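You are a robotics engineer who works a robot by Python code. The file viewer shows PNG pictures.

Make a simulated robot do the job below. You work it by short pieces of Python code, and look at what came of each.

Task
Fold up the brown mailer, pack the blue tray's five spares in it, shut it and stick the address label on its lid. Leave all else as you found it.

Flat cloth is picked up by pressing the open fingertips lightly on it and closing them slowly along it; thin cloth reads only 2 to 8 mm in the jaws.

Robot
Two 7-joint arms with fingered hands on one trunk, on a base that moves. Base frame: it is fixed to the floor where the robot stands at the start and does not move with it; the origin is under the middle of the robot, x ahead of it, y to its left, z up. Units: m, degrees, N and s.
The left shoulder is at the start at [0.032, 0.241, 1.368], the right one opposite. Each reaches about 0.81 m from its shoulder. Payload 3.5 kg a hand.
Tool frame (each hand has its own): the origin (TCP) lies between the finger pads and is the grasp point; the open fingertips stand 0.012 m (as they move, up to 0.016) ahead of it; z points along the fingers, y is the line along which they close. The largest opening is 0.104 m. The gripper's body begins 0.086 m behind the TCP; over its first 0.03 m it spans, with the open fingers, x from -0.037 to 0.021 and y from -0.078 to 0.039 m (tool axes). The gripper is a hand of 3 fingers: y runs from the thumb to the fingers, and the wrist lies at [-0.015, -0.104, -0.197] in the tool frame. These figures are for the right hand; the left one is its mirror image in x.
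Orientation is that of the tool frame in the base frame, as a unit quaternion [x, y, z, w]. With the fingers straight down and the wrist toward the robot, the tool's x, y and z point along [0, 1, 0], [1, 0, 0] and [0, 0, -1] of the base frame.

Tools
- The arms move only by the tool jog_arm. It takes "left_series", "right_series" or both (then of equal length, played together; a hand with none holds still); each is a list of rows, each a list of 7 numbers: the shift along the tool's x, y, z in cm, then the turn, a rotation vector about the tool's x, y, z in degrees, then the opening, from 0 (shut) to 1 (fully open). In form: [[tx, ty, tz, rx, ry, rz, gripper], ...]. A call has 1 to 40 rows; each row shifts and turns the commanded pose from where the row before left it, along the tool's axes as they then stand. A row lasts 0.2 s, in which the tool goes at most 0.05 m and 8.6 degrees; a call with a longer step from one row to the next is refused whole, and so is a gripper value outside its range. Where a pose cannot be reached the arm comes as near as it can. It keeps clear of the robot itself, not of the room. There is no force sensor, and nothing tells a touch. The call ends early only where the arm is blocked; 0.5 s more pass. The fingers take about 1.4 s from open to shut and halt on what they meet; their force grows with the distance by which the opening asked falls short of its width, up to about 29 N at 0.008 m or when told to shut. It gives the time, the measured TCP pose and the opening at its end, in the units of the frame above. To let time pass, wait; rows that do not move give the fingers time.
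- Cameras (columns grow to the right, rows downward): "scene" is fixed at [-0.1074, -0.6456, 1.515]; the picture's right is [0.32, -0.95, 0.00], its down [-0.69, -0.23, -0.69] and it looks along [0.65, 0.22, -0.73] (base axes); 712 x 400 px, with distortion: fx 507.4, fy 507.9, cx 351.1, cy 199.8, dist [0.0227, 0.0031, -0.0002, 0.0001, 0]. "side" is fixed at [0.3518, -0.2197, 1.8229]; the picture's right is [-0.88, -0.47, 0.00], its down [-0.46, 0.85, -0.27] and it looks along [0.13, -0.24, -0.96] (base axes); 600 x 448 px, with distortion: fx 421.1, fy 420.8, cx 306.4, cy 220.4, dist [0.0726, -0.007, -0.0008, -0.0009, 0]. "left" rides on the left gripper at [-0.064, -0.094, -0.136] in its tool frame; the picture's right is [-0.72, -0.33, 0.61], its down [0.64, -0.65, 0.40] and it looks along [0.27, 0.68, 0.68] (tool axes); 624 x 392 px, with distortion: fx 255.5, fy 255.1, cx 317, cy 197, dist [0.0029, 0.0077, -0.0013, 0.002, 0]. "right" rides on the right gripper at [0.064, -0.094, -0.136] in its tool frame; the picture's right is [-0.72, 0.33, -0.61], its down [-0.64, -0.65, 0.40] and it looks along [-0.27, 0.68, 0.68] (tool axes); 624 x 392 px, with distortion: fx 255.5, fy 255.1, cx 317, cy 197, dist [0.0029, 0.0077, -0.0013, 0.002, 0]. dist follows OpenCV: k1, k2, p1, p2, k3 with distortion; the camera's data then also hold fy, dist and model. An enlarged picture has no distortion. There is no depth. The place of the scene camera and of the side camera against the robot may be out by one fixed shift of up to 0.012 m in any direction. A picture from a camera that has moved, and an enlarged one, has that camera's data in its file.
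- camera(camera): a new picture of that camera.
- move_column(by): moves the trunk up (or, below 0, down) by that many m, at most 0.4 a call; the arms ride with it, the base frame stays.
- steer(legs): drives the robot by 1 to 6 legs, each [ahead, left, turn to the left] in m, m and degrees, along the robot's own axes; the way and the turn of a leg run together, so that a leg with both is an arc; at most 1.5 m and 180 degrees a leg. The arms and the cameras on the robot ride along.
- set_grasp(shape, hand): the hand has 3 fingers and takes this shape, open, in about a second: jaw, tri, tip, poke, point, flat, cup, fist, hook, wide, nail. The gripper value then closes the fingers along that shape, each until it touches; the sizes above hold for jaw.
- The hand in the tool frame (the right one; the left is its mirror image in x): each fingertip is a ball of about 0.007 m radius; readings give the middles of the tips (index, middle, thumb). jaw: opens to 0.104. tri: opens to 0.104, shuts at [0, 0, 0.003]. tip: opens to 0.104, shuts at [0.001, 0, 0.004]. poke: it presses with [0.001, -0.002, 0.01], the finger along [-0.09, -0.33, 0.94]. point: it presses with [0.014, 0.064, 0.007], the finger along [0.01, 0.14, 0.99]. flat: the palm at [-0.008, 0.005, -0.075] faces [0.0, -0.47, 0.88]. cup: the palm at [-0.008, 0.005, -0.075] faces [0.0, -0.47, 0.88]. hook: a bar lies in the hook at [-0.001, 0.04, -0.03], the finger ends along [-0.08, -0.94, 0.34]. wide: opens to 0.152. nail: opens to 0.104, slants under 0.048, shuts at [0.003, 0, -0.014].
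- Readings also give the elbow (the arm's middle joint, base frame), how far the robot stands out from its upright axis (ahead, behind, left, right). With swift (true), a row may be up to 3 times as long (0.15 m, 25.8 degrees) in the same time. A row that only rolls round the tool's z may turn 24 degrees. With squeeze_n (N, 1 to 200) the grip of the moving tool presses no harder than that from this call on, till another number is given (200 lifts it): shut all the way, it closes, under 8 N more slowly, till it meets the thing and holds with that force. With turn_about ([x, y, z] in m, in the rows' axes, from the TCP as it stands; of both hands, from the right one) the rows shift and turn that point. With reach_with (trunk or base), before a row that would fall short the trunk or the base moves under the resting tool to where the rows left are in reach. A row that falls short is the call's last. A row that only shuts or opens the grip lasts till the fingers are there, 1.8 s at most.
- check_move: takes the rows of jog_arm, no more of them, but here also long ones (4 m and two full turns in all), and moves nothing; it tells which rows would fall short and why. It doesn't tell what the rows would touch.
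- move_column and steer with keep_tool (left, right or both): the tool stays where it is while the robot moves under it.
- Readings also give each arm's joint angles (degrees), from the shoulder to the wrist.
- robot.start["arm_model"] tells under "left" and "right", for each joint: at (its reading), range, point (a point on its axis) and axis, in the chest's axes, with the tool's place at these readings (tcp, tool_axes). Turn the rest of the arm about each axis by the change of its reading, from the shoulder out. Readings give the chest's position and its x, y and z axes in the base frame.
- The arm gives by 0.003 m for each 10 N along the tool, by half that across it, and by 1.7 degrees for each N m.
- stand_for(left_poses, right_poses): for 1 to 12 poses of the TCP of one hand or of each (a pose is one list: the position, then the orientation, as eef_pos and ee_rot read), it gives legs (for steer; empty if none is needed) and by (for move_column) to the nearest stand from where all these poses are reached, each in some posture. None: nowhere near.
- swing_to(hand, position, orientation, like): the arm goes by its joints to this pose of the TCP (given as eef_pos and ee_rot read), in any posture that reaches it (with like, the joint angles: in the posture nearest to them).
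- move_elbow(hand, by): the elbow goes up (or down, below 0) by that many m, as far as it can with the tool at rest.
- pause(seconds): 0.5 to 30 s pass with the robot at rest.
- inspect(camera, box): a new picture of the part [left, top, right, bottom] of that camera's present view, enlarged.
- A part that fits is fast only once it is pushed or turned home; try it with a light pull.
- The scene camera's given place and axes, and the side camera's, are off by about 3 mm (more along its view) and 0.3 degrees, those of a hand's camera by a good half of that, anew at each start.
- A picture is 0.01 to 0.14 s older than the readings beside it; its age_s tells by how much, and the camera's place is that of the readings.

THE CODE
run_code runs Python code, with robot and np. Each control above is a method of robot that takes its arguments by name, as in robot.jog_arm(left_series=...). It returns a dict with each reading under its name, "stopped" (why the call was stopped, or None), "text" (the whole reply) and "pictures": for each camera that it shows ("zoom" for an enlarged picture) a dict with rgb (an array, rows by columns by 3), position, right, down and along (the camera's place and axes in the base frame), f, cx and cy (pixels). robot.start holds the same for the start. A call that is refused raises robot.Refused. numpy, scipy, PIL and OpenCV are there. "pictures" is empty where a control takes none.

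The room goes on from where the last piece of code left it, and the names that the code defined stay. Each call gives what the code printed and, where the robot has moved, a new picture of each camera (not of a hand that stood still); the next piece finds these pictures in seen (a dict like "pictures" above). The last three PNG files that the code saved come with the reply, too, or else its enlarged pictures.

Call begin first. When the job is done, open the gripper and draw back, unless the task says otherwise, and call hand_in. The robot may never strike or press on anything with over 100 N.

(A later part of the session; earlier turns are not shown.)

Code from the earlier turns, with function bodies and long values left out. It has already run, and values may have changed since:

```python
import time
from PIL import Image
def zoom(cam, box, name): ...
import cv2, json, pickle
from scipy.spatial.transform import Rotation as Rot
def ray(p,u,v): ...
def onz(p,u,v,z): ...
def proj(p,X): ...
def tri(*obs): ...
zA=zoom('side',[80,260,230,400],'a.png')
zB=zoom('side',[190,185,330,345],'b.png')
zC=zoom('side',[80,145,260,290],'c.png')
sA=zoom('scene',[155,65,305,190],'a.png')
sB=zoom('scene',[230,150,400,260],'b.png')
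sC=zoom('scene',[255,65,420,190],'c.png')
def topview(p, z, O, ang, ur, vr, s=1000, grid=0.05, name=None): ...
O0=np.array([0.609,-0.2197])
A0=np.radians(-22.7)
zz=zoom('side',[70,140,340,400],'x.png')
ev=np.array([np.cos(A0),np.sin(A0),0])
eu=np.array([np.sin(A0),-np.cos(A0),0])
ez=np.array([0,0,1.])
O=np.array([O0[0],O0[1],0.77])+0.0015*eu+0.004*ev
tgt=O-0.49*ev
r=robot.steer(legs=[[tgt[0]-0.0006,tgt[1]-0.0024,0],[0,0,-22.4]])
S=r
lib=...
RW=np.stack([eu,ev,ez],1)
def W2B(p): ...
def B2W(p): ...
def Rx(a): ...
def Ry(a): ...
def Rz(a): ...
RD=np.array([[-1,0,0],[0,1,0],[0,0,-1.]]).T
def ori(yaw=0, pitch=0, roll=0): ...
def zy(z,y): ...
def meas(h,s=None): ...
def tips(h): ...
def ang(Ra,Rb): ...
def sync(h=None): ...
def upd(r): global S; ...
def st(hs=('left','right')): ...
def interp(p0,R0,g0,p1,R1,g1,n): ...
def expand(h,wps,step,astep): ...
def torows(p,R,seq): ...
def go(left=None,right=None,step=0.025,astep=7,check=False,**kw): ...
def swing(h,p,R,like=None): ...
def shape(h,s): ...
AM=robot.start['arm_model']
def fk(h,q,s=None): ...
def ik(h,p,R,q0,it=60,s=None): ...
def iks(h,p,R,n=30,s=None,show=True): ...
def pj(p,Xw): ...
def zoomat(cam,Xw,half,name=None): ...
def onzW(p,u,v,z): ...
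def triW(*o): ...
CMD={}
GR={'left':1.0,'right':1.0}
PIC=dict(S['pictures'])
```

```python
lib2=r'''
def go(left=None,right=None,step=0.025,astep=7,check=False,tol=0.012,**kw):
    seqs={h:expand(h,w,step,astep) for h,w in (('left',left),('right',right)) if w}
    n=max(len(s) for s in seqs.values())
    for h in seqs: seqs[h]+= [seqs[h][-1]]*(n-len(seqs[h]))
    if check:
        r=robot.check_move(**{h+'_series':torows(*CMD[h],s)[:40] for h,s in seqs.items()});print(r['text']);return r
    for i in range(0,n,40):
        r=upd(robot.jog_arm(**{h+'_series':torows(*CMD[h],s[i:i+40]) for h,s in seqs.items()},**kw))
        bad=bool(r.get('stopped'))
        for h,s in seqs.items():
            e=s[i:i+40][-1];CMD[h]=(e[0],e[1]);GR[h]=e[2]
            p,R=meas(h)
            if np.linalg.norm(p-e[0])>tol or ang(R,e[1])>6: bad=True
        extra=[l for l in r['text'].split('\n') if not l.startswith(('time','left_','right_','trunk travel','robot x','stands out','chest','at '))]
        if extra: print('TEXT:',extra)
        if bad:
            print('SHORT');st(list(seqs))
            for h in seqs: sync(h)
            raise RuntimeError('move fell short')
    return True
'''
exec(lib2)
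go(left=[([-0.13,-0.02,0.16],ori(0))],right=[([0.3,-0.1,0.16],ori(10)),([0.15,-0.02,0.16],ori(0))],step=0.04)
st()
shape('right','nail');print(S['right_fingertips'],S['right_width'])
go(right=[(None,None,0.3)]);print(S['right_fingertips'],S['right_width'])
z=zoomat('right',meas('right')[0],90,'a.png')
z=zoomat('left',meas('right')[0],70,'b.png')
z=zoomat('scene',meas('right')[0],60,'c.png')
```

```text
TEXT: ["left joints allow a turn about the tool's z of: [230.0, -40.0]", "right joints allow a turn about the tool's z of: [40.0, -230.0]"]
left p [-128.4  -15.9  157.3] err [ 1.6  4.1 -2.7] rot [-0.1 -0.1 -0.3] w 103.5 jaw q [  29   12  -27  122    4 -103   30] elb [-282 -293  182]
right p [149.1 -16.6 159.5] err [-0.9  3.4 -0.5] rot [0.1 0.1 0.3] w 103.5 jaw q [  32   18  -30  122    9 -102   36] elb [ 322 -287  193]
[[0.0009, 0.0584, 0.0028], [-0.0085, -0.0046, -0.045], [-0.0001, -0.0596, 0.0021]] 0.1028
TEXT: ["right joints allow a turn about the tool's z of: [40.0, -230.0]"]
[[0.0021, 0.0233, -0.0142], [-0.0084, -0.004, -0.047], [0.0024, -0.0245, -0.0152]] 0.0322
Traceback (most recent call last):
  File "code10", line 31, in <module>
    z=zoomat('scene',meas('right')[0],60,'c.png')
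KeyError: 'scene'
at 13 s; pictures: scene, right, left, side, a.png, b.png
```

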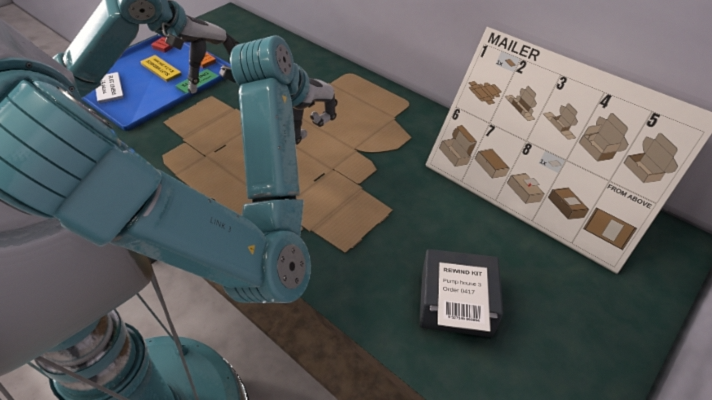

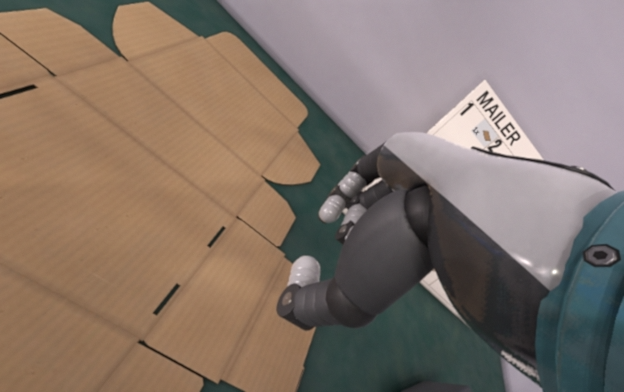

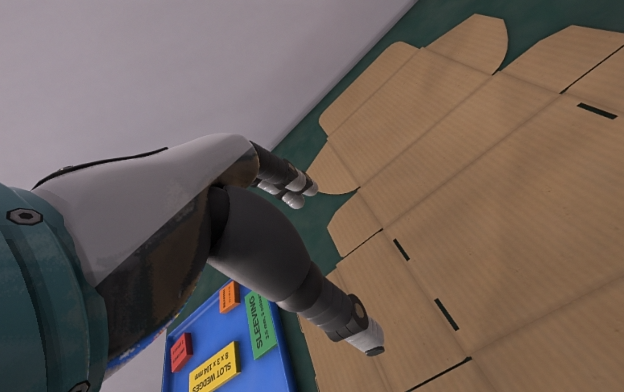

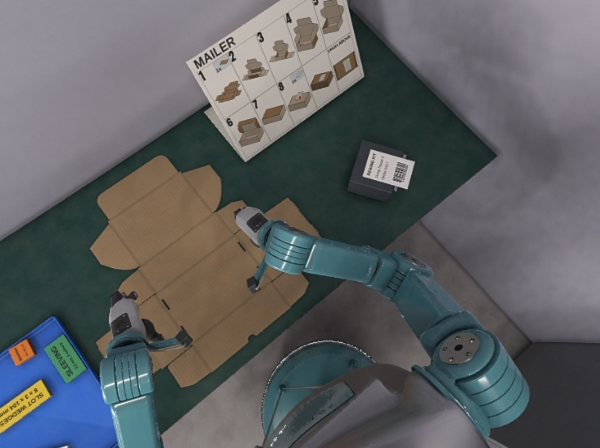

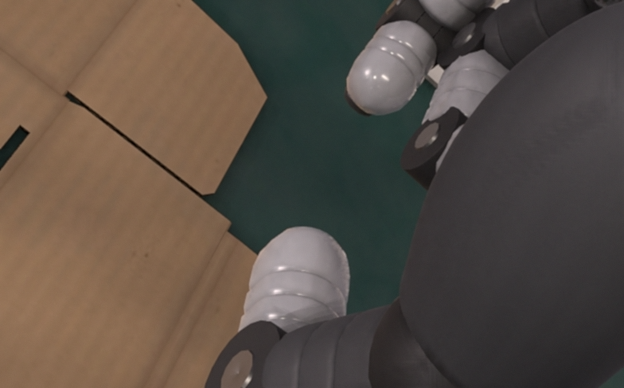

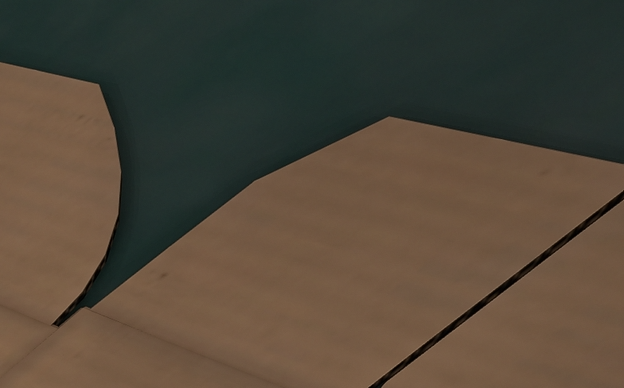

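```python
PIC.update(seen)
def zoomat(cam,Xw,half,name=None):
    p=robot.start['pictures'][cam] if cam in('scene','side') else robot.camera(camera=cam)['pictures'][cam]
    c=pj(p,Xw)[0];H,Wd=p['rgb'].shape[:2]
    hw=half;hh=half*H/Wd
    l=min(max(0,c[0]-hw),Wd-2*hw);t=min(max(0,c[1]-hh),H-2*hh)
    z=robot.inspect(camera=cam,box=[int(l),int(t),int(l+2*hw),int(t+2*hh)])['pictures']['zoom']
    if name: Image.fromarray(z['rgb']).save(name)
    return z
lib2=lib2.replace("'chest','at '","'chest','at ','left joints allow','right joints allow'");exec(lib2)
st()
for i in range(3):
    go(left=[([-0.13,0.0,0.13],None)],right=[([0.15,0.0,0.13],None)]);st()
    go(left=[([-0.13,-0.02,0.16],None)],right=[([0.15,-0.02,0.16],None)]);st()
print(S['text'])
```

```text
left p [-128.9  -15.7  157. ] err [ 1.1  4.3 -3. ] rot [-0.1 -0.1 -0.3] w 103.5 jaw q [  29   12  -27  122    4 -103   30] elb [-282 -293  182]
right p [149.4 -16.8 159.2] err [-0.6  3.2 -0.8] rot [0.1 0.2 0.3] w 32.2 nail q [  32   18  -30  122    9 -102   35] elb [ 320 -286  190]
left p [-128.8    5.   127.5] err [ 1.2  5.  -2.5] rot [-0.1  0.1 -0.5] w 103.5 jaw q [ 29  12 -28 114   3 -96  30] elb [-283 -293  178]
right p [148.7   1.3 129.7] err [-1.3  1.3 -0.3] rot [-0.1  0.3  0.3] w 32.0 nail q [ 31  18 -31 116   8 -95  35] elb [ 320 -289  187]
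left p [-130.6  -15.6  158.9] err [-0.6  4.4 -1.1] rot [ 0.  -0.2 -0.3] w 103.5 jaw q [  29   12  -27  122    4 -103   30] elb [-284 -291  178]
right p [149.3 -18.4 159.7] err [-0.7  1.6 -0.3] rot [0.2 0.3 0.3] w 32.0 nail q [  32   18  -30  123    9 -102   35] elb [ 322 -288  190]
left p [-131.7    3.4  129.1] err [-1.7  3.4 -0.9] rot [-0.1  0.1 -0.3] w 103.5 jaw q [ 28  12 -27 115   3 -96  30] elb [-284 -297  182]
right p [148.6  -1.1 129.8] err [-1.4 -1.1 -0.2] rot [0.  0.3 0.3] w 32.0 nail q [ 30  18 -31 116   8 -95  35] elb [ 320 -292  189]
left p [-129.6  -17.3  158.9] err [ 0.4  2.7 -1.1] rot [-0.  -0.  -0.3] w 103.5 jaw q [  29   11  -27  122    3 -104   30] elb [-286 -293  180]
right p [152.  -20.2 158.1] err [ 2.  -0.2 -1.9] rot [0.2 0.3 0.3] w 32.0 nail q [  31   18  -30  123    9 -102   35] elb [ 323 -289  192]
left p [-130.5    2.2  128.9] err [-0.5  2.2 -1.1] rot [-0.1  0.1 -0.3] w 103.5 jaw q [ 28  11 -27 115   3 -96  30] elb [-284 -296  176]
right p [149.8  -0.3 128.5] err [-0.2 -0.3 -1.5] rot [0.  0.3 0.4] w 32.0 nail q [ 30  17 -30 116   8 -95  34] elb [ 322 -292  190]
left p [-130.5  -18.8  160.1] err [-0.5  1.2  0.1] rot [ 0.1  0.1 -0.3] w 103.5 jaw q [  29   11  -27  122    3 -104   30] elb [-285 -291  178]
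right p [148.5 -19.1 158.5] err [-1.5  0.9 -1.5] rot [0.2 0.3 0.3] w 32.0 nail q [  31   17  -30  122    9 -102   35] elb [ 320 -288  190]
time: 17.9
left_eef_pos: [0.6451, -0.095, 0.9301]
left_ee_rot: [0.834, 0.552, 0.001, 0.0]
left_width: 0.1035
left_shape: jaw
left_fingertips: [[-0.0065, 0.0582, 0.0024], [0.0116, 0.0595, 0.004], [0.0002, -0.0591, 0.0025]]
left_joint angles: [29.1, 11.3, -26.8, 122.2, 3.3, -104.0, 29.5]
left_elbow: [0.4533, 0.1529, 0.9477]
right_eef_pos: [0.5372, -0.3523, 0.9285]
right_ee_rot: [0.831, 0.556, 0.003, 0.0]
right_width: 0.032
right_shape: nail
right_fingertips: [[0.0021, 0.0233, -0.0142], [-0.0084, -0.004, -0.047], [0.0024, -0.0245, -0.0152]]
right_joint angles: [31.3, 17.1, -29.9, 122.5, 8.7, -102.4, 34.8]
right_elbow: [0.2231, -0.4064, 0.9599]
left joints allow a turn about the tool's z of: [230.0, -40.0]
right joints allow a turn about the tool's z of: [40.0, -230.0]
trunk travel left (down, up): [-0.313, 0.441]
robot x, y, heading: [0.1588, -0.0346, -23.1]
stands out: [0.549, 0.24, 0.35, 0.383]
chest position: [0.1952, -0.0525, 1.2185]
chest axes: [[0.9142, -0.3878, -0.1177], [0.3905, 0.9206, 0.0], [0.1084, -0.0459, 0.993]]
at 18 s; pictures: scene, left, side
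```

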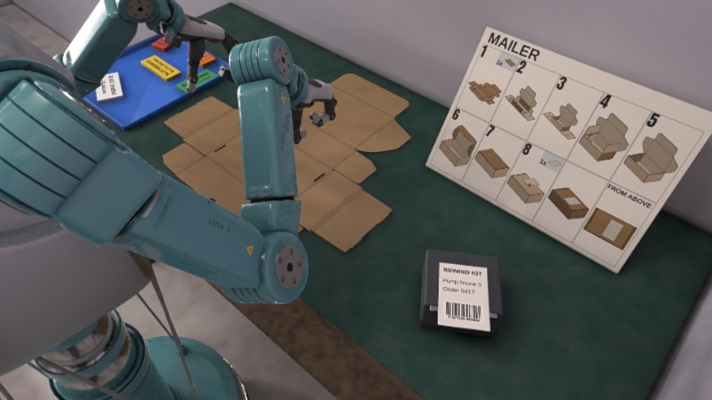

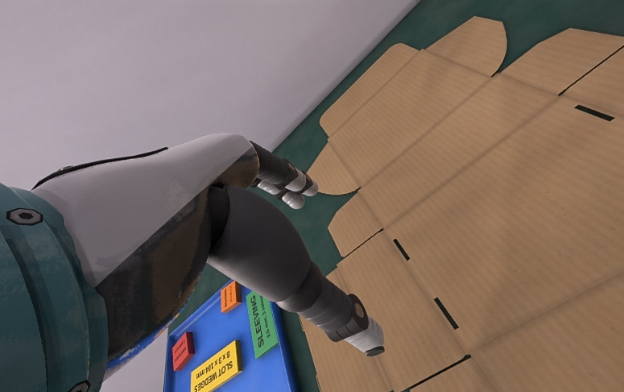

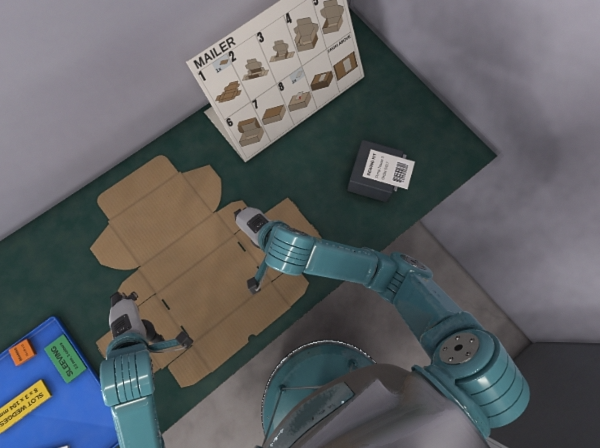

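```python
t0=time.time()
def errs(): return np.r_[(meas('left')[0]-CMD['left'][0]),(meas('right')[0]-CMD['right'][0])]*1000
def fkerr(): return np.r_[(fk('left',S['left_joint angles'])[0]-CMD['left'][0]),(fk('right',S['right_joint angles'])[0]-CMD['right'][0])]*1000
for i in range(6):
    go(left=[([-0.13,0.0,0.13],None)],right=[([0.15,0.0,0.13],None)]);print(np.round(errs(),1),np.round(fkerr(),1),S['time'])
    go(left=[([-0.13,-0.02,0.16],None)],right=[([0.15,-0.02,0.16],None)]);print(np.round(errs(),1),np.round(fkerr(),1),S['time'])
for i in range(3):
    upd(robot.pause(seconds=1));print('pause',np.round(errs(),1),np.round(fkerr(),1),S['time'])
print(time.time()-t0, S['left_eef_pos'], S['left_joint angles'])
```

```text
[ 2.3  2.9 -1.3 -2.2  1.4 -0.7] [ 0.6  1.7  0.2 -2.4  0.7  0.6] 18.8
[ 0.7  1.1 -0.2 -0.3  0.7 -0.3] [ 0.4  1.5  0.5 -0.2 -0.5 -0.2] 19.7
[ 1.   2.  -2.5 -0.5 -0.4  0.5] [ 0.3  2.1 -2.8 -1.7 -0.3  1.5] 20.4
[-0.9  1.9 -3.  -0.6 -0.7  0.6] [-0.6  1.1 -2.  -0.8 -1.3  0.5] 21.3
[ 0.2  2.8 -2.2 -0.7  1.1  0.5] [ 0.7  1.3 -1.1 -1.   0.6 -0.4] 22.0
[ 1.2  3.1 -2.  -0.5  0.7 -0.9] [-0.   2.2 -2.  -0.6 -0.7 -0.1] 22.9
[ 0.8  3.9 -2.6 -1.3 -1.1 -0.5] [ 1.5  2.7 -1.4 -1.6 -1.7 -0.5] 23.8
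[ 0.7  1.1 -1.5 -0.4 -1.8 -1.8] [-0.3  1.4 -1.5 -0.4 -1.4 -1. ] 24.8
[-0.7  2.3 -1.8 -1.   1.8 -2.6] [-0.3  2.  -0.8 -0.7  0.8 -1.3] 25.7
[-1.1  2.3  0.4 -0.7  1.2 -0.1] [-1.7  2.2  0.1 -0.6  0.1  0.4] 26.6
[-1.6  1.6  0.8 -0.7  1.5  0.3] [-2.5  1.2  1.6 -1.5  0.7  1. ] 27.5
[-2.5  3.1 -1.1 -0.9 -0.1 -0.9] [-2.6  2.9  0.6 -0.4  0.3  1.2] 28.3
pause [-1.9  3.5 -2.1 -0.9  0.2 -1.1] [-2.8  2.5 -0.7 -1.1  0.6  1.5] 29.3
pause [-2.   3.5 -2.1 -0.9  0.1 -1.1] [-2.8  2.5 -0.7 -1.1  0.6  1.5] 30.3
pause [-2.   3.5 -2.1 -0.9  0.1 -1.1] [-2.8  2.5 -0.7 -1.1  0.6  1.5] 31.3
11.285508871078491 [0.6478, -0.0945, 0.9279] [29.3, 12.1, -27.1, 121.9, 4.0, -103.5, 30.1]
at 31 s; pictures: scene, side
```

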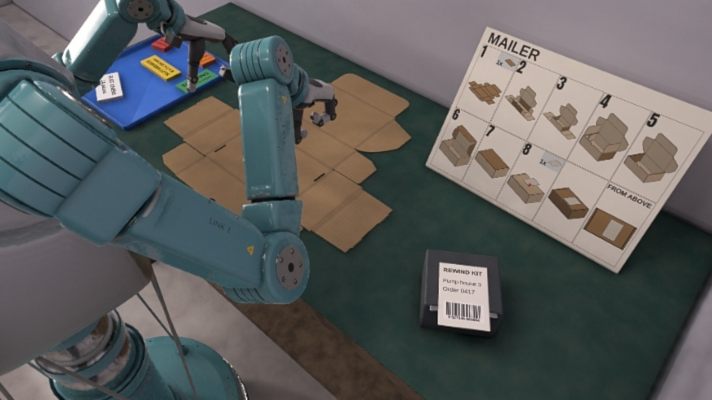

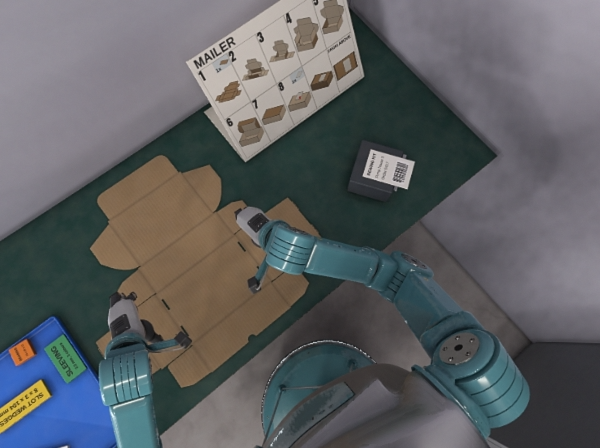

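```python
CMD['left']=(CMD['left'][0]+np.array([0,2.3,-1.3])/1000,Rz(-0.3)@CMD['left'][1])
CMD['right']=(CMD['right'][0]+np.array([-0.8,0.3,-0.5])/1000,Rz(0.3)@Ry(0.25)@CMD['right'][1])
views=[('side',robot.start['pictures']['side']),('scene',robot.start['pictures']['scene']),('side',zz),('side',zA),('side',zB),('side',zC),('scene',sA),('scene',sB),('scene',sC),('left',robot.start['pictures']['left']),('right',robot.start['pictures']['right'])]
def grab(c): return robot.camera(camera=c)['pictures'][c]
for (pl,Rl,pr,Rr) in [([-0.13,-0.02,0.16],ori(0),[0.15,-0.02,0.16],ori(0)),([-0.2,0.03,0.2],ori(-20,0),[0.2,0.03,0.2],ori(20,0)),([-0.2,-0.06,0.12],ori(-20,10),[0.2,-0.06,0.12],ori(20,10)),([-0.22,0.08,0.12],ori(-45,0),[0.22,0.08,0.12],ori(45,0))]:
    go(left=[(pl,Rl)],right=[(pr,Rr)]);upd(robot.pause(seconds=0.6));st()
    views+=[('left',grab('left')),('right',grab('right'))]
```

```text
left p [-131.1  -20.5  159.9] err [-1.1 -0.5 -0.1] rot [ 0.  -0.   0.3] w 103.5 jaw q [  29   12  -27  122    4 -104   31] elb [-286 -291  182]
right p [149.2 -19.7 161.2] err [-0.8  0.3  1.2] rot [ 0.4 -0.3 -0.1] w 32.0 nail q [  31   17  -30  123    8 -103   35] elb [ 319 -284  191]
left p [-200.    30.2  199.8] err [ 0.   0.2 -0.2] rot [ 0.1 -0.1  0.1] w 103.5 jaw q [ 38  22 -14 113  32 -98   7] elb [-344 -258  216]
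right p [202.1  29.4 202.5] err [ 2.1 -0.6  2.5] rot [ 0.3 -0.1 -0.2] w 32.0 nail q [ 40  25 -20 113  34 -95  12] elb [ 365 -256  229]
left p [-203.1  -60.9  120.6] err [-3.1 -0.9  0.6] rot [0.  0.1 0.2] w 103.5 jaw q [  4  26  -8 133  24 -75   7] elb [-363 -412  172]
right p [199.5 -60.5 119. ] err [-0.5 -0.5 -1. ] rot [ 0.1 -0.4 -0.3] w 32.0 nail q [  7  31 -16 132  22 -73  15] elb [ 394 -405  184]
left p [-221.6   80.   117.9] err [-1.6 -0.  -2.1] rot [ 0.1  0.2 -0. ] w 103.5 jaw q [ 42  27 -20  85  52 -78 -28] elb [-363 -249  240]
right p [219.9  80.7 122.6] err [-0.1  0.7  2.6] rot [-0.1 -0.4 -0.1] w 32.0 nail q [ 45  29 -26  84  55 -75 -24] elb [ 381 -246  250]
at 39 s; pictures: scene, right, left, side
```

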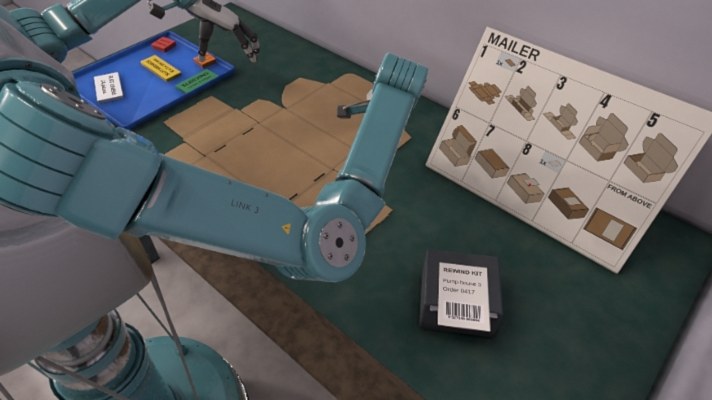

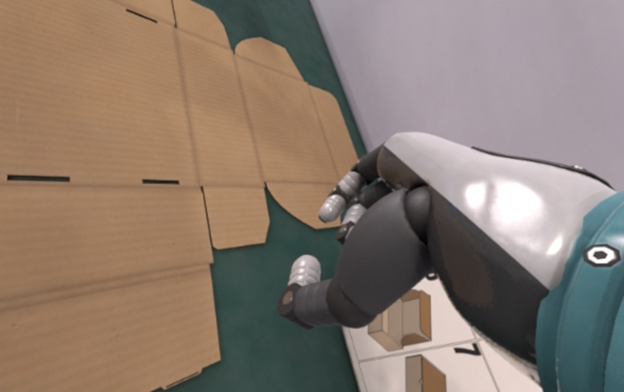

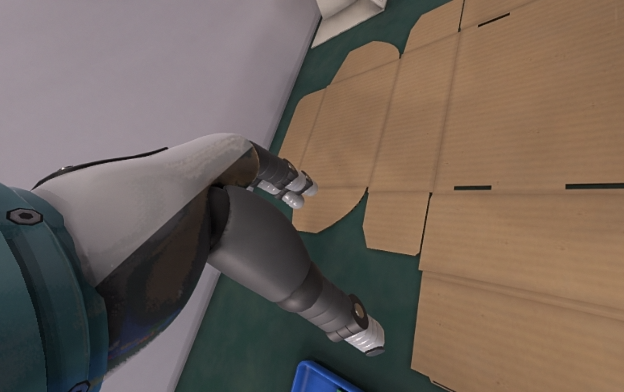

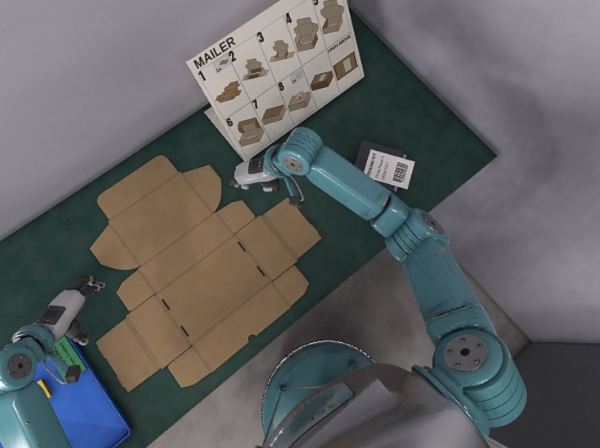

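```python
from scipy.optimize import least_squares
from scipy.ndimage import map_coordinates, gaussian_filter
# straight outline segments (right half), mm; outward normal is to the right of travel
segs=[((15,-157),(115,-157)),((120,-154.8),(162,-151.6)),((166,-150.5),(187,-139.8)),((188.5,-137),(188.5,-84)),
((205,-74),(284,-70.5)),((286.5,-68),(286.5,-58)),((286.5,-22),(286.5,22)),((286.5,58),(286.5,68)),((284,70.5),(205,74)),
((188.5,84),(188.5,137)),((187,140.2),(166,151.5)),((162,152.6),(135,154.4)),((181.5,227),(181.5,272)),((178,276.2),(113,298)),((104.5,310),(104.5,360)),((80,381.5),(0,381.5))]
SP=[];SN=[];SI=[]
for i,(a,b) in enumerate(segs):
    a=np.array(a,float);b=np.array(b,float);L=np.linalg.norm(b-a);d=(b-a)/L;n=np.array([d[1],-d[0]])
    for t in np.linspace(0,1,max(2,int(L/7))):
        for sg in (1,-1):
            SP.append((a+(b-a)*t)*[sg,1]/1000);SN.append(n*[sg,1]);SI.append(i)
SP=np.array(SP);SN=np.array(SN);SI=np.array(SI)
def corr(name,p,c):
    # c: shift (camera axes, m) , rotvec (camera axes)
    q=dict(p);C=np.stack([p['right'],p['down'],p['along']],1)
    U,_,Vt=np.linalg.svd(C);C=U@Vt
    q['position']=np.array(p['position'])+C@c[:3];C=C@Rot.from_rotvec(c[3:6]).as_matrix()
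    q['right'],q['down'],q['along']=C.T
    return q
names=['side','scene','left','right']
def model(x):
    P=SP+SN*x[4+24:4+24+len(segs)][SI][:,None]
    R=Rz(np.degrees(x[3]))
    return np.c_[P,np.zeros(len(P))]@R.T+x[:3], np.c_[SN,np.zeros(len(P))]@R.T
nx=4+24+len(segs)
def vp(x,j):
    n,p=views[j];k=names.index(n);q=corr(n,p,x[4+6*k:10+6*k])
    if k>=2: q=corr(n,q,x[nx+6*j:nx+6*j+6])
    return q
x=np.zeros(nx+6*len(views));x[2]=0.003
def edges(x,rng):
    P,N=model(x);obs=[]
    for j,(n,p) in enumerate(views):
        q=vp(x,j);im=p['rgb'].astype(float);f=im[...,0];H,Wd=f.shape
        ts=np.linspace(-rng,rng,41)
        px=pj(q,(P[:,None]+ts[None,:,None]*N[:,None]).reshape(-1,3)).reshape(len(P),41,2)
        dep=(W2B(P)-q['position'])@q['along']
        ok=(px[...,0].min(1)>2)&(px[...,0].max(1)<Wd-3)&(px[...,1].min(1)>2)&(px[...,1].max(1)<H-3)&(dep>0.05)
        o=[]
        for i in np.where(ok)[0]:
            c=[map_coordinates(im[...,k],[px[i,:,1],px[i,:,0]],order=1) for k in range(3)]
            r=c[0]
            if not(r[0]>c[1][0]*1.12 and r[0]>c[2][0]*1.35 and r[0]>80 and r[-1]<c[1][-1]*0.95 and r[-1]<70):continue
            m=(r[:4].mean()+r[-4:].mean())/2;k=np.argmax(r<m)
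            if k==0 or (r[k:]>m).any():continue
            fr=(r[k-1]-m)/(r[k-1]-r[k]);o.append((i,*(px[i,k-1]*(1-fr)+px[i,k]*fr)))
        obs.append(np.array(o).reshape(-1,3))
    return obs
def resid(x,obs,parts=False):
    P,N=model(x);out=[]
    for j,o in enumerate(obs):
        if len(o)==0: out.append(np.zeros(0));continue
        q=vp(x,j);i=o[:,0].astype(int)
        a=pj(q,P[i]);T=np.c_[-N[i,1],N[i,0],N[i,2]];b=pj(q,P[i]+0.002*T);t=(b-a);t/=np.linalg.norm(t,axis=1)[:,None]
        d=o[:,1:]-a;out.append((d[:,0]*t[:,1]-d[:,1]*t[:,0])/q['f']*300/0.5)
    if parts:return out
    sg=np.r_[[0.009]*3,[0.005]*3,[0.009]*3,[0.005]*3,[0.0015]*3,[0.003]*3,[0.0015]*3,[0.003]*3,[0.002]*len(segs),([0.001]*3+[0.002]*3)*len(views)]
    return np.r_[np.concatenate(out),x[4:]/sg]
for rng in (0.014,0.008,0.005):
    obs=edges(x,rng);x=least_squares(resid,x,args=(obs,),loss='soft_l1',x_scale=0.001).x
    print([len(o) for o in obs]);print(np.round([r.std() if len(r) else 0 for r in resid(x,obs,True)],2))
    print('pose',x[:3]*1000,np.degrees(x[3]))
for k,n in enumerate(names):print(n,x[4+6*k:7+6*k]*1000,np.degrees(x[7+6*k:10+6*k]))
print(np.round(x[28:nx]*1000,1))
print(np.round(x[nx:].reshape(-1,6)[9:]*[1000,1000,1000,57,57,57],2))
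```

```text
[214, 206, 214, 73, 74, 84, 82, 68, 91, 20, 27, 22, 27, 31, 34, 18, 28, 5, 14]
[0.31 0.8  0.15 0.26 0.19 0.22 0.56 1.44 0.52 0.76 1.35 1.85 2.39 2.53 1.51 1.9  1.21 2.22 1.05]
pose [-4.5132 -1.7471 -2.6922] -0.011366984646429839
[216, 216, 216, 76, 75, 86, 87, 72, 95, 32, 30, 36, 31, 41, 39, 43, 30, 23, 20]
[0.3  0.26 0.14 0.25 0.19 0.19 0.15 0.18 0.19 0.41 0.85 1.37 0.98 1.08 1.9  1.79 0.54 0.9  0.63]
pose [-4.9195 -6.1642 -3.3573] -0.07263617098033368
[215, 212, 216, 76, 75, 87, 89, 72, 95, 35, 28, 37, 33, 44, 43, 76, 33, 26, 24]
[0.29 0.23 0.13 0.23 0.17 0.2  0.13 0.17 0.17 0.56 0.45 0.83 0.41 0.83 0.84 0.29 0.61 0.17 0.65]
pose [ -4.1346 -12.3401  -4.532 ] -0.11226511270160634
side [5.4744 8.1486 3.4909] [-0.2963 -0.0172  0.0233]
scene [-5.6695  2.2457  0.2181] [-0.2641  0.1661 -0.2414]
left [-2.7265 -0.0533  0.2335] [-0.0547  0.0526 -0.2692]
right [-0.1653  0.8039  0.7518] [-0.1034 -0.1433  0.0736]
[-0.1  0.3  0.4  0.7 -0.1  1.2  0.5  0.3  0.2  0.8  0.1 -0.3 -0.5  0.4  0.2  0.1]
[[ 0.38 -0.23 -0.36  0.01  0.06 -0.05]
 [-0.28 -0.26 -0.14 -0.05 -0.1   0.04]
 [ 0.35  0.54 -0.01 -0.03  0.02 -0.06]
 [ 0.68  0.44 -0.43 -0.08  0.01  0.  ]
 [-0.08  0.52 -0.   -0.05  0.01  0.  ]
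 [-0.54  0.32  0.6   0.03 -0.   -0.05]
 [-1.88 -0.62  1.32  0.01 -0.04  0.04]
 [ 0.49  0.63 -0.03  0.01  0.05  0.07]
 [-0.32 -0.22 -0.36  0.03 -0.02 -0.01]
 [-0.34 -0.91  0.36  0.03 -0.02 -0.03]]
at 39 s; pictures: none, as the robot has not moved
```

```python
for rng in (0.016,0.012,0.008,0.005):
    obs=edges(x,rng);x=least_squares(resid,x,args=(obs,),loss='soft_l1',x_scale=0.001).x
    print([len(o) for o in obs]);print(np.round([r.std() if len(r) else 0 for r in resid(x,obs,True)],2))
    print('pose',x[:3]*1000,np.degrees(x[3]))
for k,n in enumerate(names):print(n,x[4+6*k:7+6*k]*1000,np.degrees(x[7+6*k:10+6*k]))
print(np.round(x[28:nx]*1000,1))
print(np.round(x[nx:].reshape(-1,6)[9:]*[1000,1000,1000,57,57,57],2))
P,N=model(x);ims=[]
for j in (11,12,15,16):
    im=views[j][1]['rgb'].copy()
    for a in pj(vp(x,j),P): 
        if abs(a).max()<2000: cv2.circle(im,(int(round(a[0])),int(round(a[1]))),1,(255,255,0),-1)
    ims.append(im)
Image.fromarray(np.vstack([np.hstack(ims[:2]),np.hstack(ims[2:])])).save('a.png')
```

```text
[214, 214, 214, 73, 74, 84, 84, 70, 92, 133, 110, 90, 82, 102, 107, 98, 102, 71, 70]
[0.3  0.26 0.13 0.24 0.17 0.21 0.15 0.16 0.19 0.56 0.68 0.41 0.41 0.3  0.96 0.28 1.35 0.31 1.19]
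pose [ -3.1055 -15.1918  -5.6566] -0.1886520214535673
[216, 214, 216, 74, 75, 86, 87, 70, 93, 143, 113, 92, 85, 104, 109, 100, 105, 75, 73]
[0.29 0.26 0.12 0.23 0.16 0.19 0.15 0.15 0.19 0.24 0.32 0.26 0.27 0.3  0.33 0.26 0.28 0.31 0.35]
pose [ -2.8018 -15.0478  -5.4289] -0.19298262013086187
[216, 216, 216, 76, 75, 86, 87, 72, 95, 151, 94, 93, 87, 106, 111, 105, 108, 78, 77]
[0.29 0.25 0.12 0.22 0.16 0.19 0.14 0.15 0.18 0.23 0.31 0.25 0.27 0.29 0.32 0.27 0.27 0.31 0.36]
pose [ -2.7439 -15.1362  -5.485 ] -0.18576126587760533
[216, 212, 216, 76, 75, 87, 89, 72, 95, 141, 74, 93, 92, 106, 111, 86, 76, 80, 78]
[0.28 0.23 0.11 0.22 0.16 0.18 0.12 0.15 0.17 0.22 0.25 0.24 0.24 0.29 0.28 0.29 0.29 0.29 0.31]
pose [ -2.7041 -15.143   -5.4955] -0.1760530088376803
side [8.3852 8.9462 3.2739] [-0.3389  0.002   0.0766]
scene [-6.8751  5.3926 -1.9914] [-0.2628  0.1899 -0.1893]
left [-1.326  -0.3479  0.0389] [-0.0172  0.0684 -0.2368]
right [0.4243 0.9979 0.895 ] [-0.2532 -0.0414  0.0512]
[ 0.1  0.4  0.5  1.   0.   0.8  0.8  0.7  0.2  1.   0.3 -0.1 -0.3  0.5  0.4  0.2]
[[ 0.32 -0.57 -0.04  0.01  0.06 -0.04]
 [ 0.07 -0.38  0.07 -0.04 -0.04  0.02]
 [ 0.33  0.35  0.28 -0.    0.   -0.05]
 [ 0.13  1.32 -0.92 -0.05 -0.02  0.02]
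 [ 0.    0.51 -0.07 -0.06  0.03 -0.01]
 [-0.76  0.01  0.47  0.02  0.05 -0.04]
 [-1.04  0.21 -0.22  0.02  0.    0.03]
 [ 1.38  0.24  0.31  0.01 -0.02  0.  ]
 [-0.36 -0.83  0.07  0.01 -0.06 -0.  ]
 [-0.23 -0.33  0.23 -0.    0.01  0.02]]
at 39 s; pictures: a.png
```

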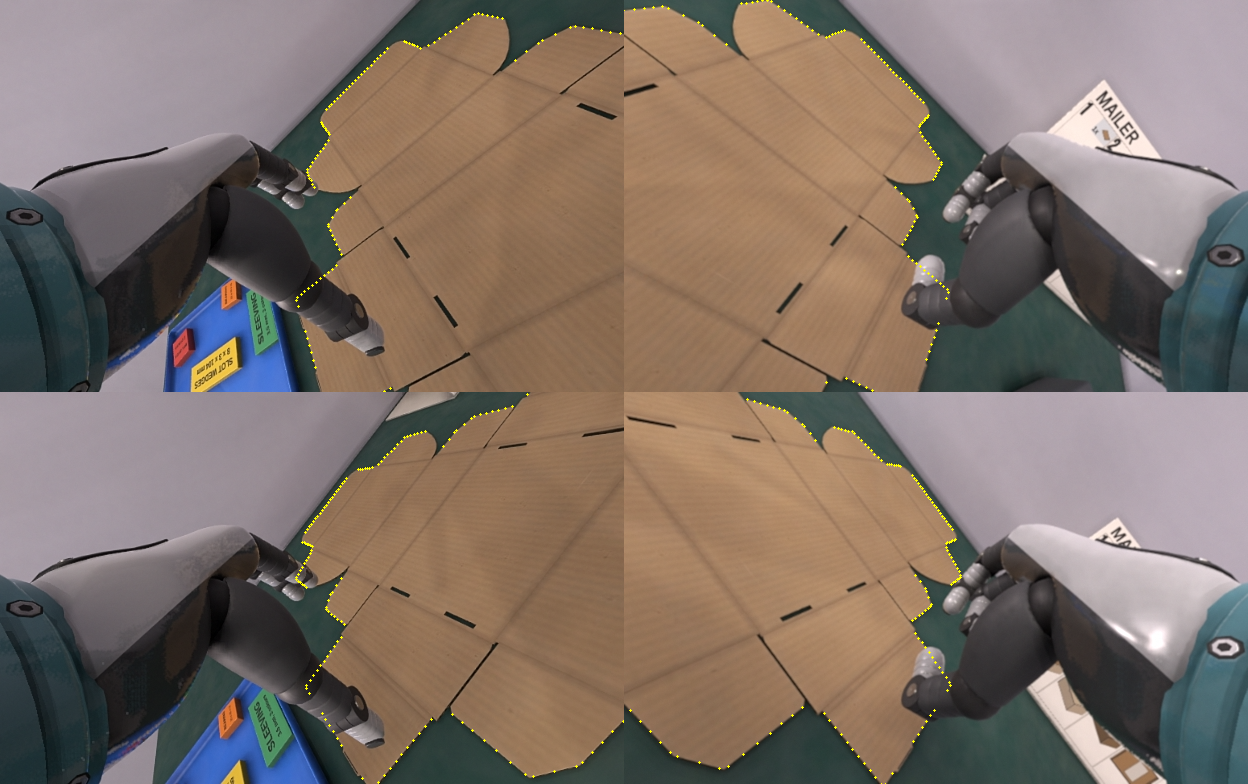

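```python
CAL={n:x[4+6*k:10+6*k].copy() for k,n in enumerate(names)}
cb={h:(W2B(CMD[h][0]),RW@CMD[h][1]) for h in CMD}
O=W2B(x[:3]-[0,0,0.0025]);A0=A0+x[3]
ev=np.array([np.cos(A0),np.sin(A0),0]); eu=np.array([np.sin(A0),-np.cos(A0),0]);RW=np.stack([eu,ev,ez],1)
for h in CMD: CMD[h]=(B2W(cb[h][0]),RW.T@cb[h][1])
print(O,np.degrees(A0))
def grab(c): return corr(c,robot.camera(camera=c)['pictures'][c],CAL[c])
def zoomat(cam,Xw,half,name=None):
    p=corr(cam,robot.start['pictures'][cam],CAL[cam]) if cam in('scene','side') else grab(cam)
    c=pj(p,Xw)[0];H,Wd=p['rgb'].shape[:2]
    hw=half;hh=half*H/Wd
    l=min(max(0,c[0]-hw),Wd-2*hw);t=min(max(0,c[1]-hh),H-2*hh)
    z=corr(cam,robot.inspect(camera=cam,box=[int(l),int(t),int(l+2*hw),int(t+2*hh)])['pictures']['zoom'],CAL[cam])
    if name: Image.fromarray(z['rgb']).save(name)
    return z
def tile(ims,name,cols=2):
    ims=[i['rgb'] if isinstance(i,dict) else i for i in ims]
    H=max(i.shape[0] for i in ims);Wd=max(i.shape[1] for i in ims)
    rows=-(-len(ims)//cols);out=np.zeros((rows*H,cols*Wd,3),np.uint8)
    for k,i in enumerate(ims): out[k//cols*H:k//cols*H+i.shape[0],k%cols*Wd:k%cols*Wd+i.shape[1]]=i
    Image.fromarray(out).save(name)
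go(left=[([-0.10,0.08,0.13],ori(-60,10))],right=[([0.3,0.06,0.08],ori(45,0))]);st()
a=zoomat('right',[0.289,0.04,0],55);b=zoomat('right',[0.189,0.12,0],55);c=zoomat('right',tips('right')[2],55);d=zoomat('left',tips('right')[2],55)
tile([a,b,c,d],'a.png')
```

```text
[ 0.5992 -0.2143  0.762 ] -22.87605300883768
left p [-102.    79.1  131.2] err [-2.  -0.9  1.2] rot [0.2 0.2 0.2] w 103.5 jaw q [ 40  18 -23  87  57 -73 -37] elb [-313 -229  228]
right p [299.6  60.   80.6] err [-0.4 -0.   0.6] rot [-0.1 -0.4  0.1] w 32.0 nail q [ 34  37 -20  85  62 -69 -34] elb [ 424 -279  250]
at 40 s; pictures: scene, right, left, side, a.png
```

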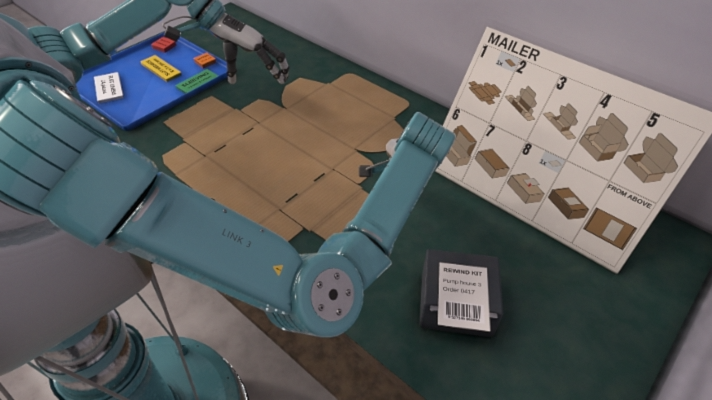

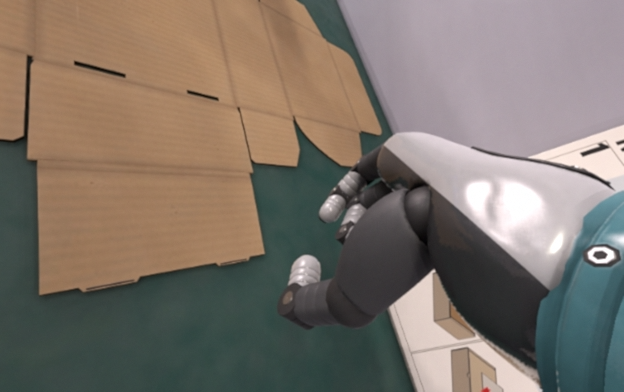

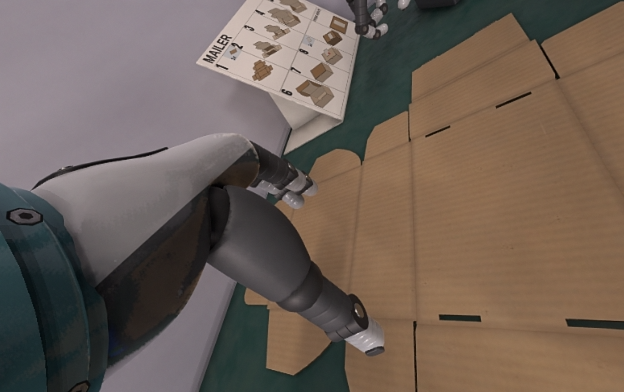

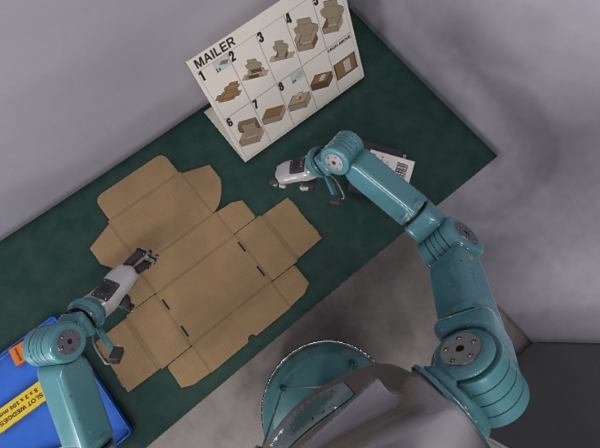

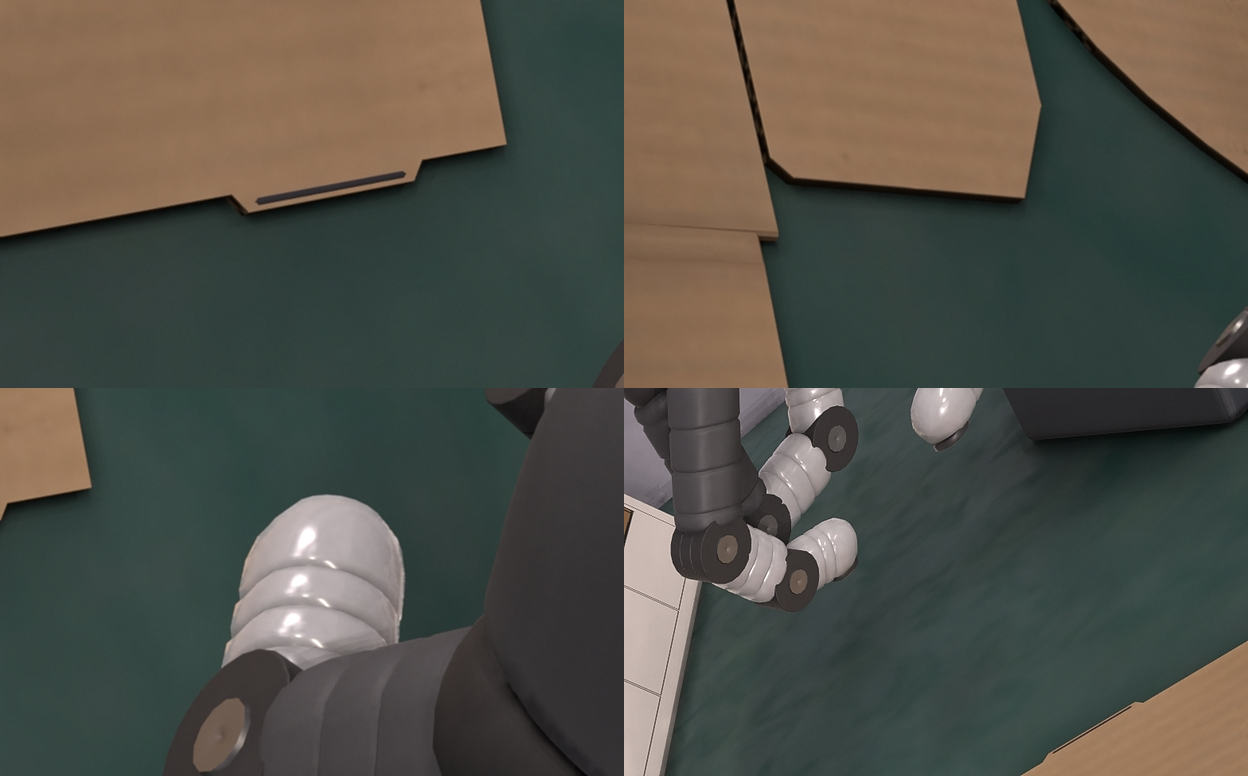

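```python
go(left=[([-0.13,0.09,0.17],ori(-50,35))],right=[([0.12,0.0,0.09],ori(0,0))]);st()
ims=[];HV={}
for sh,g in (('nail',0.4),('nail',0.0),('poke',1),('point',1),('jaw',0),('jaw',1)):
    if S['right_shape']!=sh: shape('right',sh)
    go(right=[(None,None,g)]);print(sh,g,S['right_fingertips'])
    z=zoomat('left',meas('right')[0]+[0,-0.02,0.05],150);ims.append(z);HV[(sh,g)]=(z,meas('right'),S['right_fingertips'])
tile(ims,'a.png')
```

```text
left p [-130.3   89.5  171.4] err [-0.3 -0.5  1.4] rot [ 0.   0.1 -0.1] w 103.5 jaw q [ 26  19  -8  96  70 -56 -46] elb [-330 -293  191]
right p [118.2   0.5  93.4] err [-1.8  0.5  3.4] rot [ 0.2 -0.1 -0.6] w 32.0 nail q [ 24  12 -34 113  -2 -90  35] elb [ 293 -306  174]
nail 0.4 [[0.0012, 0.0282, -0.014], [-0.0084, -0.004, -0.047], [0.0008, -0.0282, -0.0148]]
nail 0.0 [[0.0037, 0.0039, -0.0125], [-0.0084, -0.004, -0.047], [0.0031, -0.0069, -0.0145]]
poke 1 [[0.0021, -0.0006, 0.0017], [-0.0094, -0.0038, -0.0473], [0.0061, -0.003, -0.0416]]
point 1 [[0.0137, 0.063, 0.0002], [-0.0102, -0.007, -0.0571], [0.0183, 0.0309, -0.0273]]
jaw 0 [[0.0065, 0.002, 0.0044], [-0.0108, 0.001, 0.0023], [-0.0008, -0.0048, 0.0015]]
jaw 1 [[0.0062, 0.0587, 0.0027], [-0.0108, 0.0589, 0.0042], [0.0006, -0.0598, 0.0014]]
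at 56 s; pictures: scene, right, left, side, a.png
```

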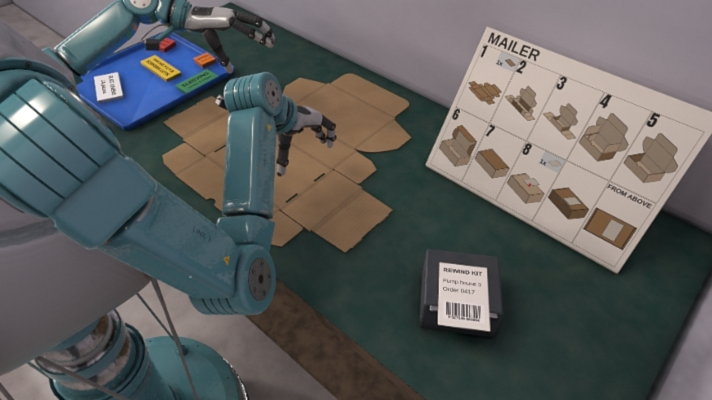

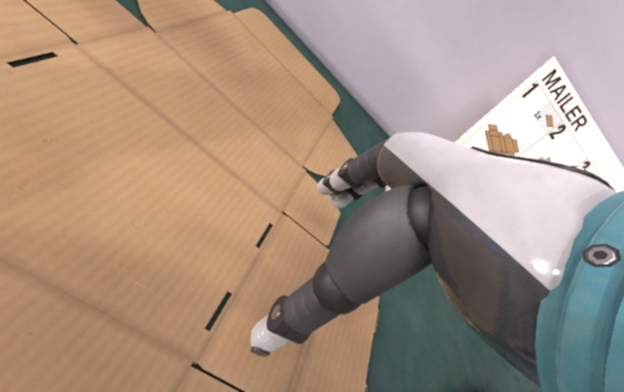

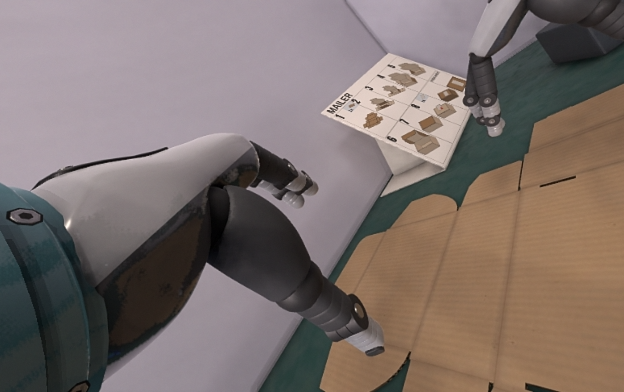

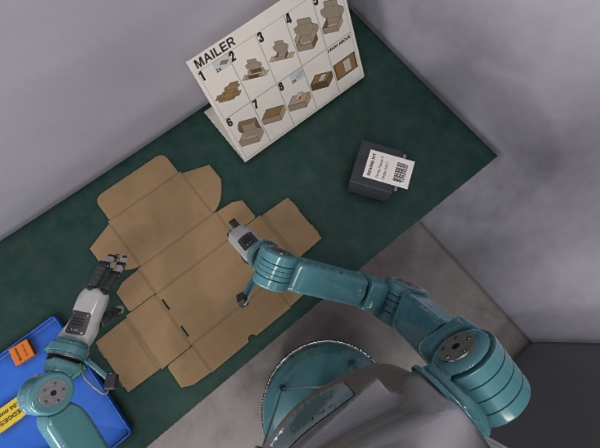

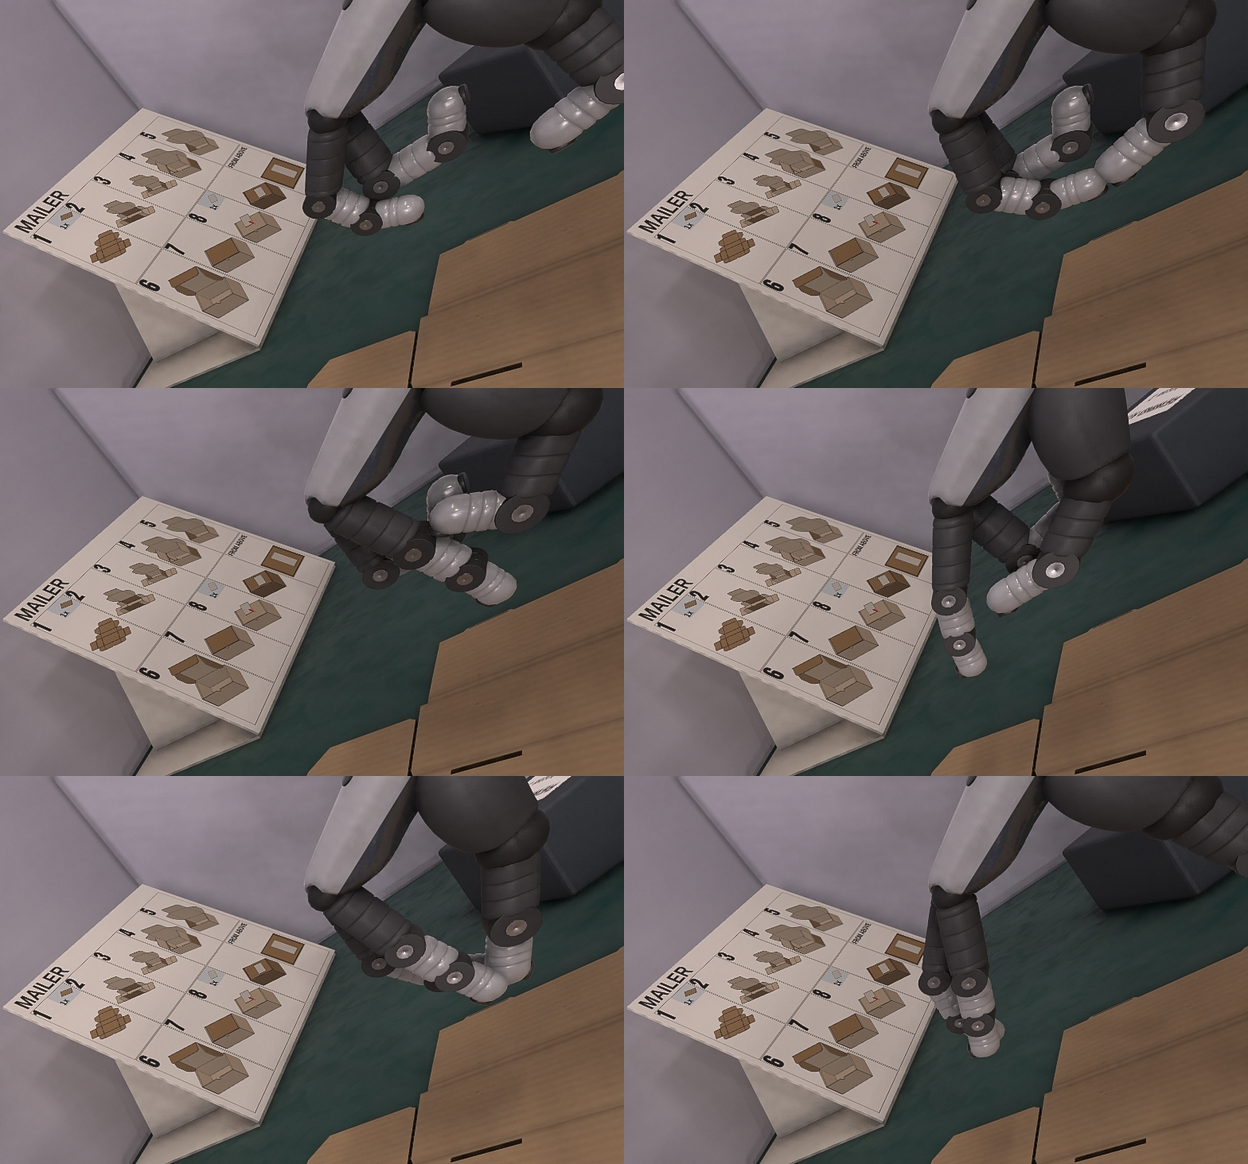

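```python
def planeview(p,P0,ex,ey,xr,yr,s,grid=0.02):
    W_=int((xr[1]-xr[0])*s);H=int((yr[1]-yr[0])*s)
    uu,vv=np.meshgrid(xr[0]+np.arange(W_)/s, yr[1]-np.arange(H)/s)
    X=np.array(P0)+uu[...,None]*np.array(ex)+vv[...,None]*np.array(ey)
    px=pj(p,X.reshape(-1,3)).reshape(H,W_,2).astype(np.float32)
    im=np.ascontiguousarray(cv2.remap(p['rgb'],px[...,0],px[...,1],cv2.INTER_CUBIC))
    if grid:
        ov=im.copy()
        for g in np.arange(np.ceil(xr[0]/grid)*grid,xr[1],grid):
            x_=int(round((g-xr[0])*s)); cv2.line(ov,(x_,0),(x_,H),(255,255,0),1); cv2.putText(im,'%d'%round(g*1000),(x_+2,10),0,0.33,(255,255,0),1);cv2.putText(ov,'%d'%round(g*1000),(x_+2,10),0,0.33,(255,255,0),1)
        for g in np.arange(np.ceil(yr[0]/grid)*grid,yr[1],grid):
            y_=int(round((yr[1]-g)*s)); cv2.line(ov,(0,y_),(W_,y_),(255,255,0),1); cv2.putText(im,'%d'%round(g*1000),(2,y_-2),0,0.33,(255,255,0),1);cv2.putText(ov,'%d'%round(g*1000),(2,y_-2),0,0.33,(255,255,0),1)
        im=(im*0.75+ov*0.25).astype(np.uint8)
    return im
go(left=[([-0.10,0.08,0.20],ori(-50,50))],right=[([0.14,0.0,0.05],ori(0,0))]);st()
print(B2W(grab('left')['position']))
ims=[];HV={}
for sh,g in (('jaw',1),('jaw',0.3),('jaw',0),('nail',0.4),('poke',1),('point',1)):
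    if S['right_shape']!=sh: shape('right',sh)
    go(right=[(None,None,g)]);print(sh,g,S['right_fingertips'])
    z=zoomat('left',meas('right')[0]+[0,-0.02,0.07],170);HV[(sh,g)]=(z,meas('right'),S['right_fingertips'])
    p,R=meas('right')
    ims.append(planeview(z,p+R[:,0]*0.006,R[:,1],-R[:,2],(-0.12,0.09),(-0.02,0.17),2400))
tile(ims,'a.png',3)
```

```text
left p [-101.    80.7  199.7] err [-1.   0.7 -0.3] rot [ 0.2  0.3 -0.1] w 103.5 jaw q [ 20  14  -4  98  81 -49 -59] elb [-299 -320  175]
right p [140.4  -0.7  52.8] err [ 0.4 -0.7  2.8] rot [ 0.  -0.2 -0.3] w 104.2 jaw q [ 20  15 -32 109  -1 -81  35] elb [ 311 -325  171]
[-0.1857 -0.0766  0.2158]
jaw 1 [[0.0062, 0.0587, 0.0027], [-0.0108, 0.0589, 0.0042], [0.0006, -0.0598, 0.0014]]
jaw 0.3 [[0.0058, 0.0211, 0.0043], [-0.011, 0.0222, 0.0037], [0.0, -0.0216, 0.0025]]
jaw 0 [[0.0065, 0.0055, 0.0044], [-0.0107, 0.0038, 0.0025], [-0.0004, -0.0034, 0.0021]]
nail 0.4 [[0.0005, 0.0279, -0.0145], [-0.0095, -0.0039, -0.048], [0.0007, -0.0291, -0.0149]]
poke 1 [[0.0014, 0.0021, 0.0031], [-0.0095, -0.0041, -0.047], [0.0057, -0.0027, -0.0406]]
point 1 [[0.0142, 0.063, 0.0004], [-0.0096, -0.0075, -0.057], [0.0177, 0.0312, -0.0265]]
at 67 s; pictures: scene, right, left, side, a.png
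```

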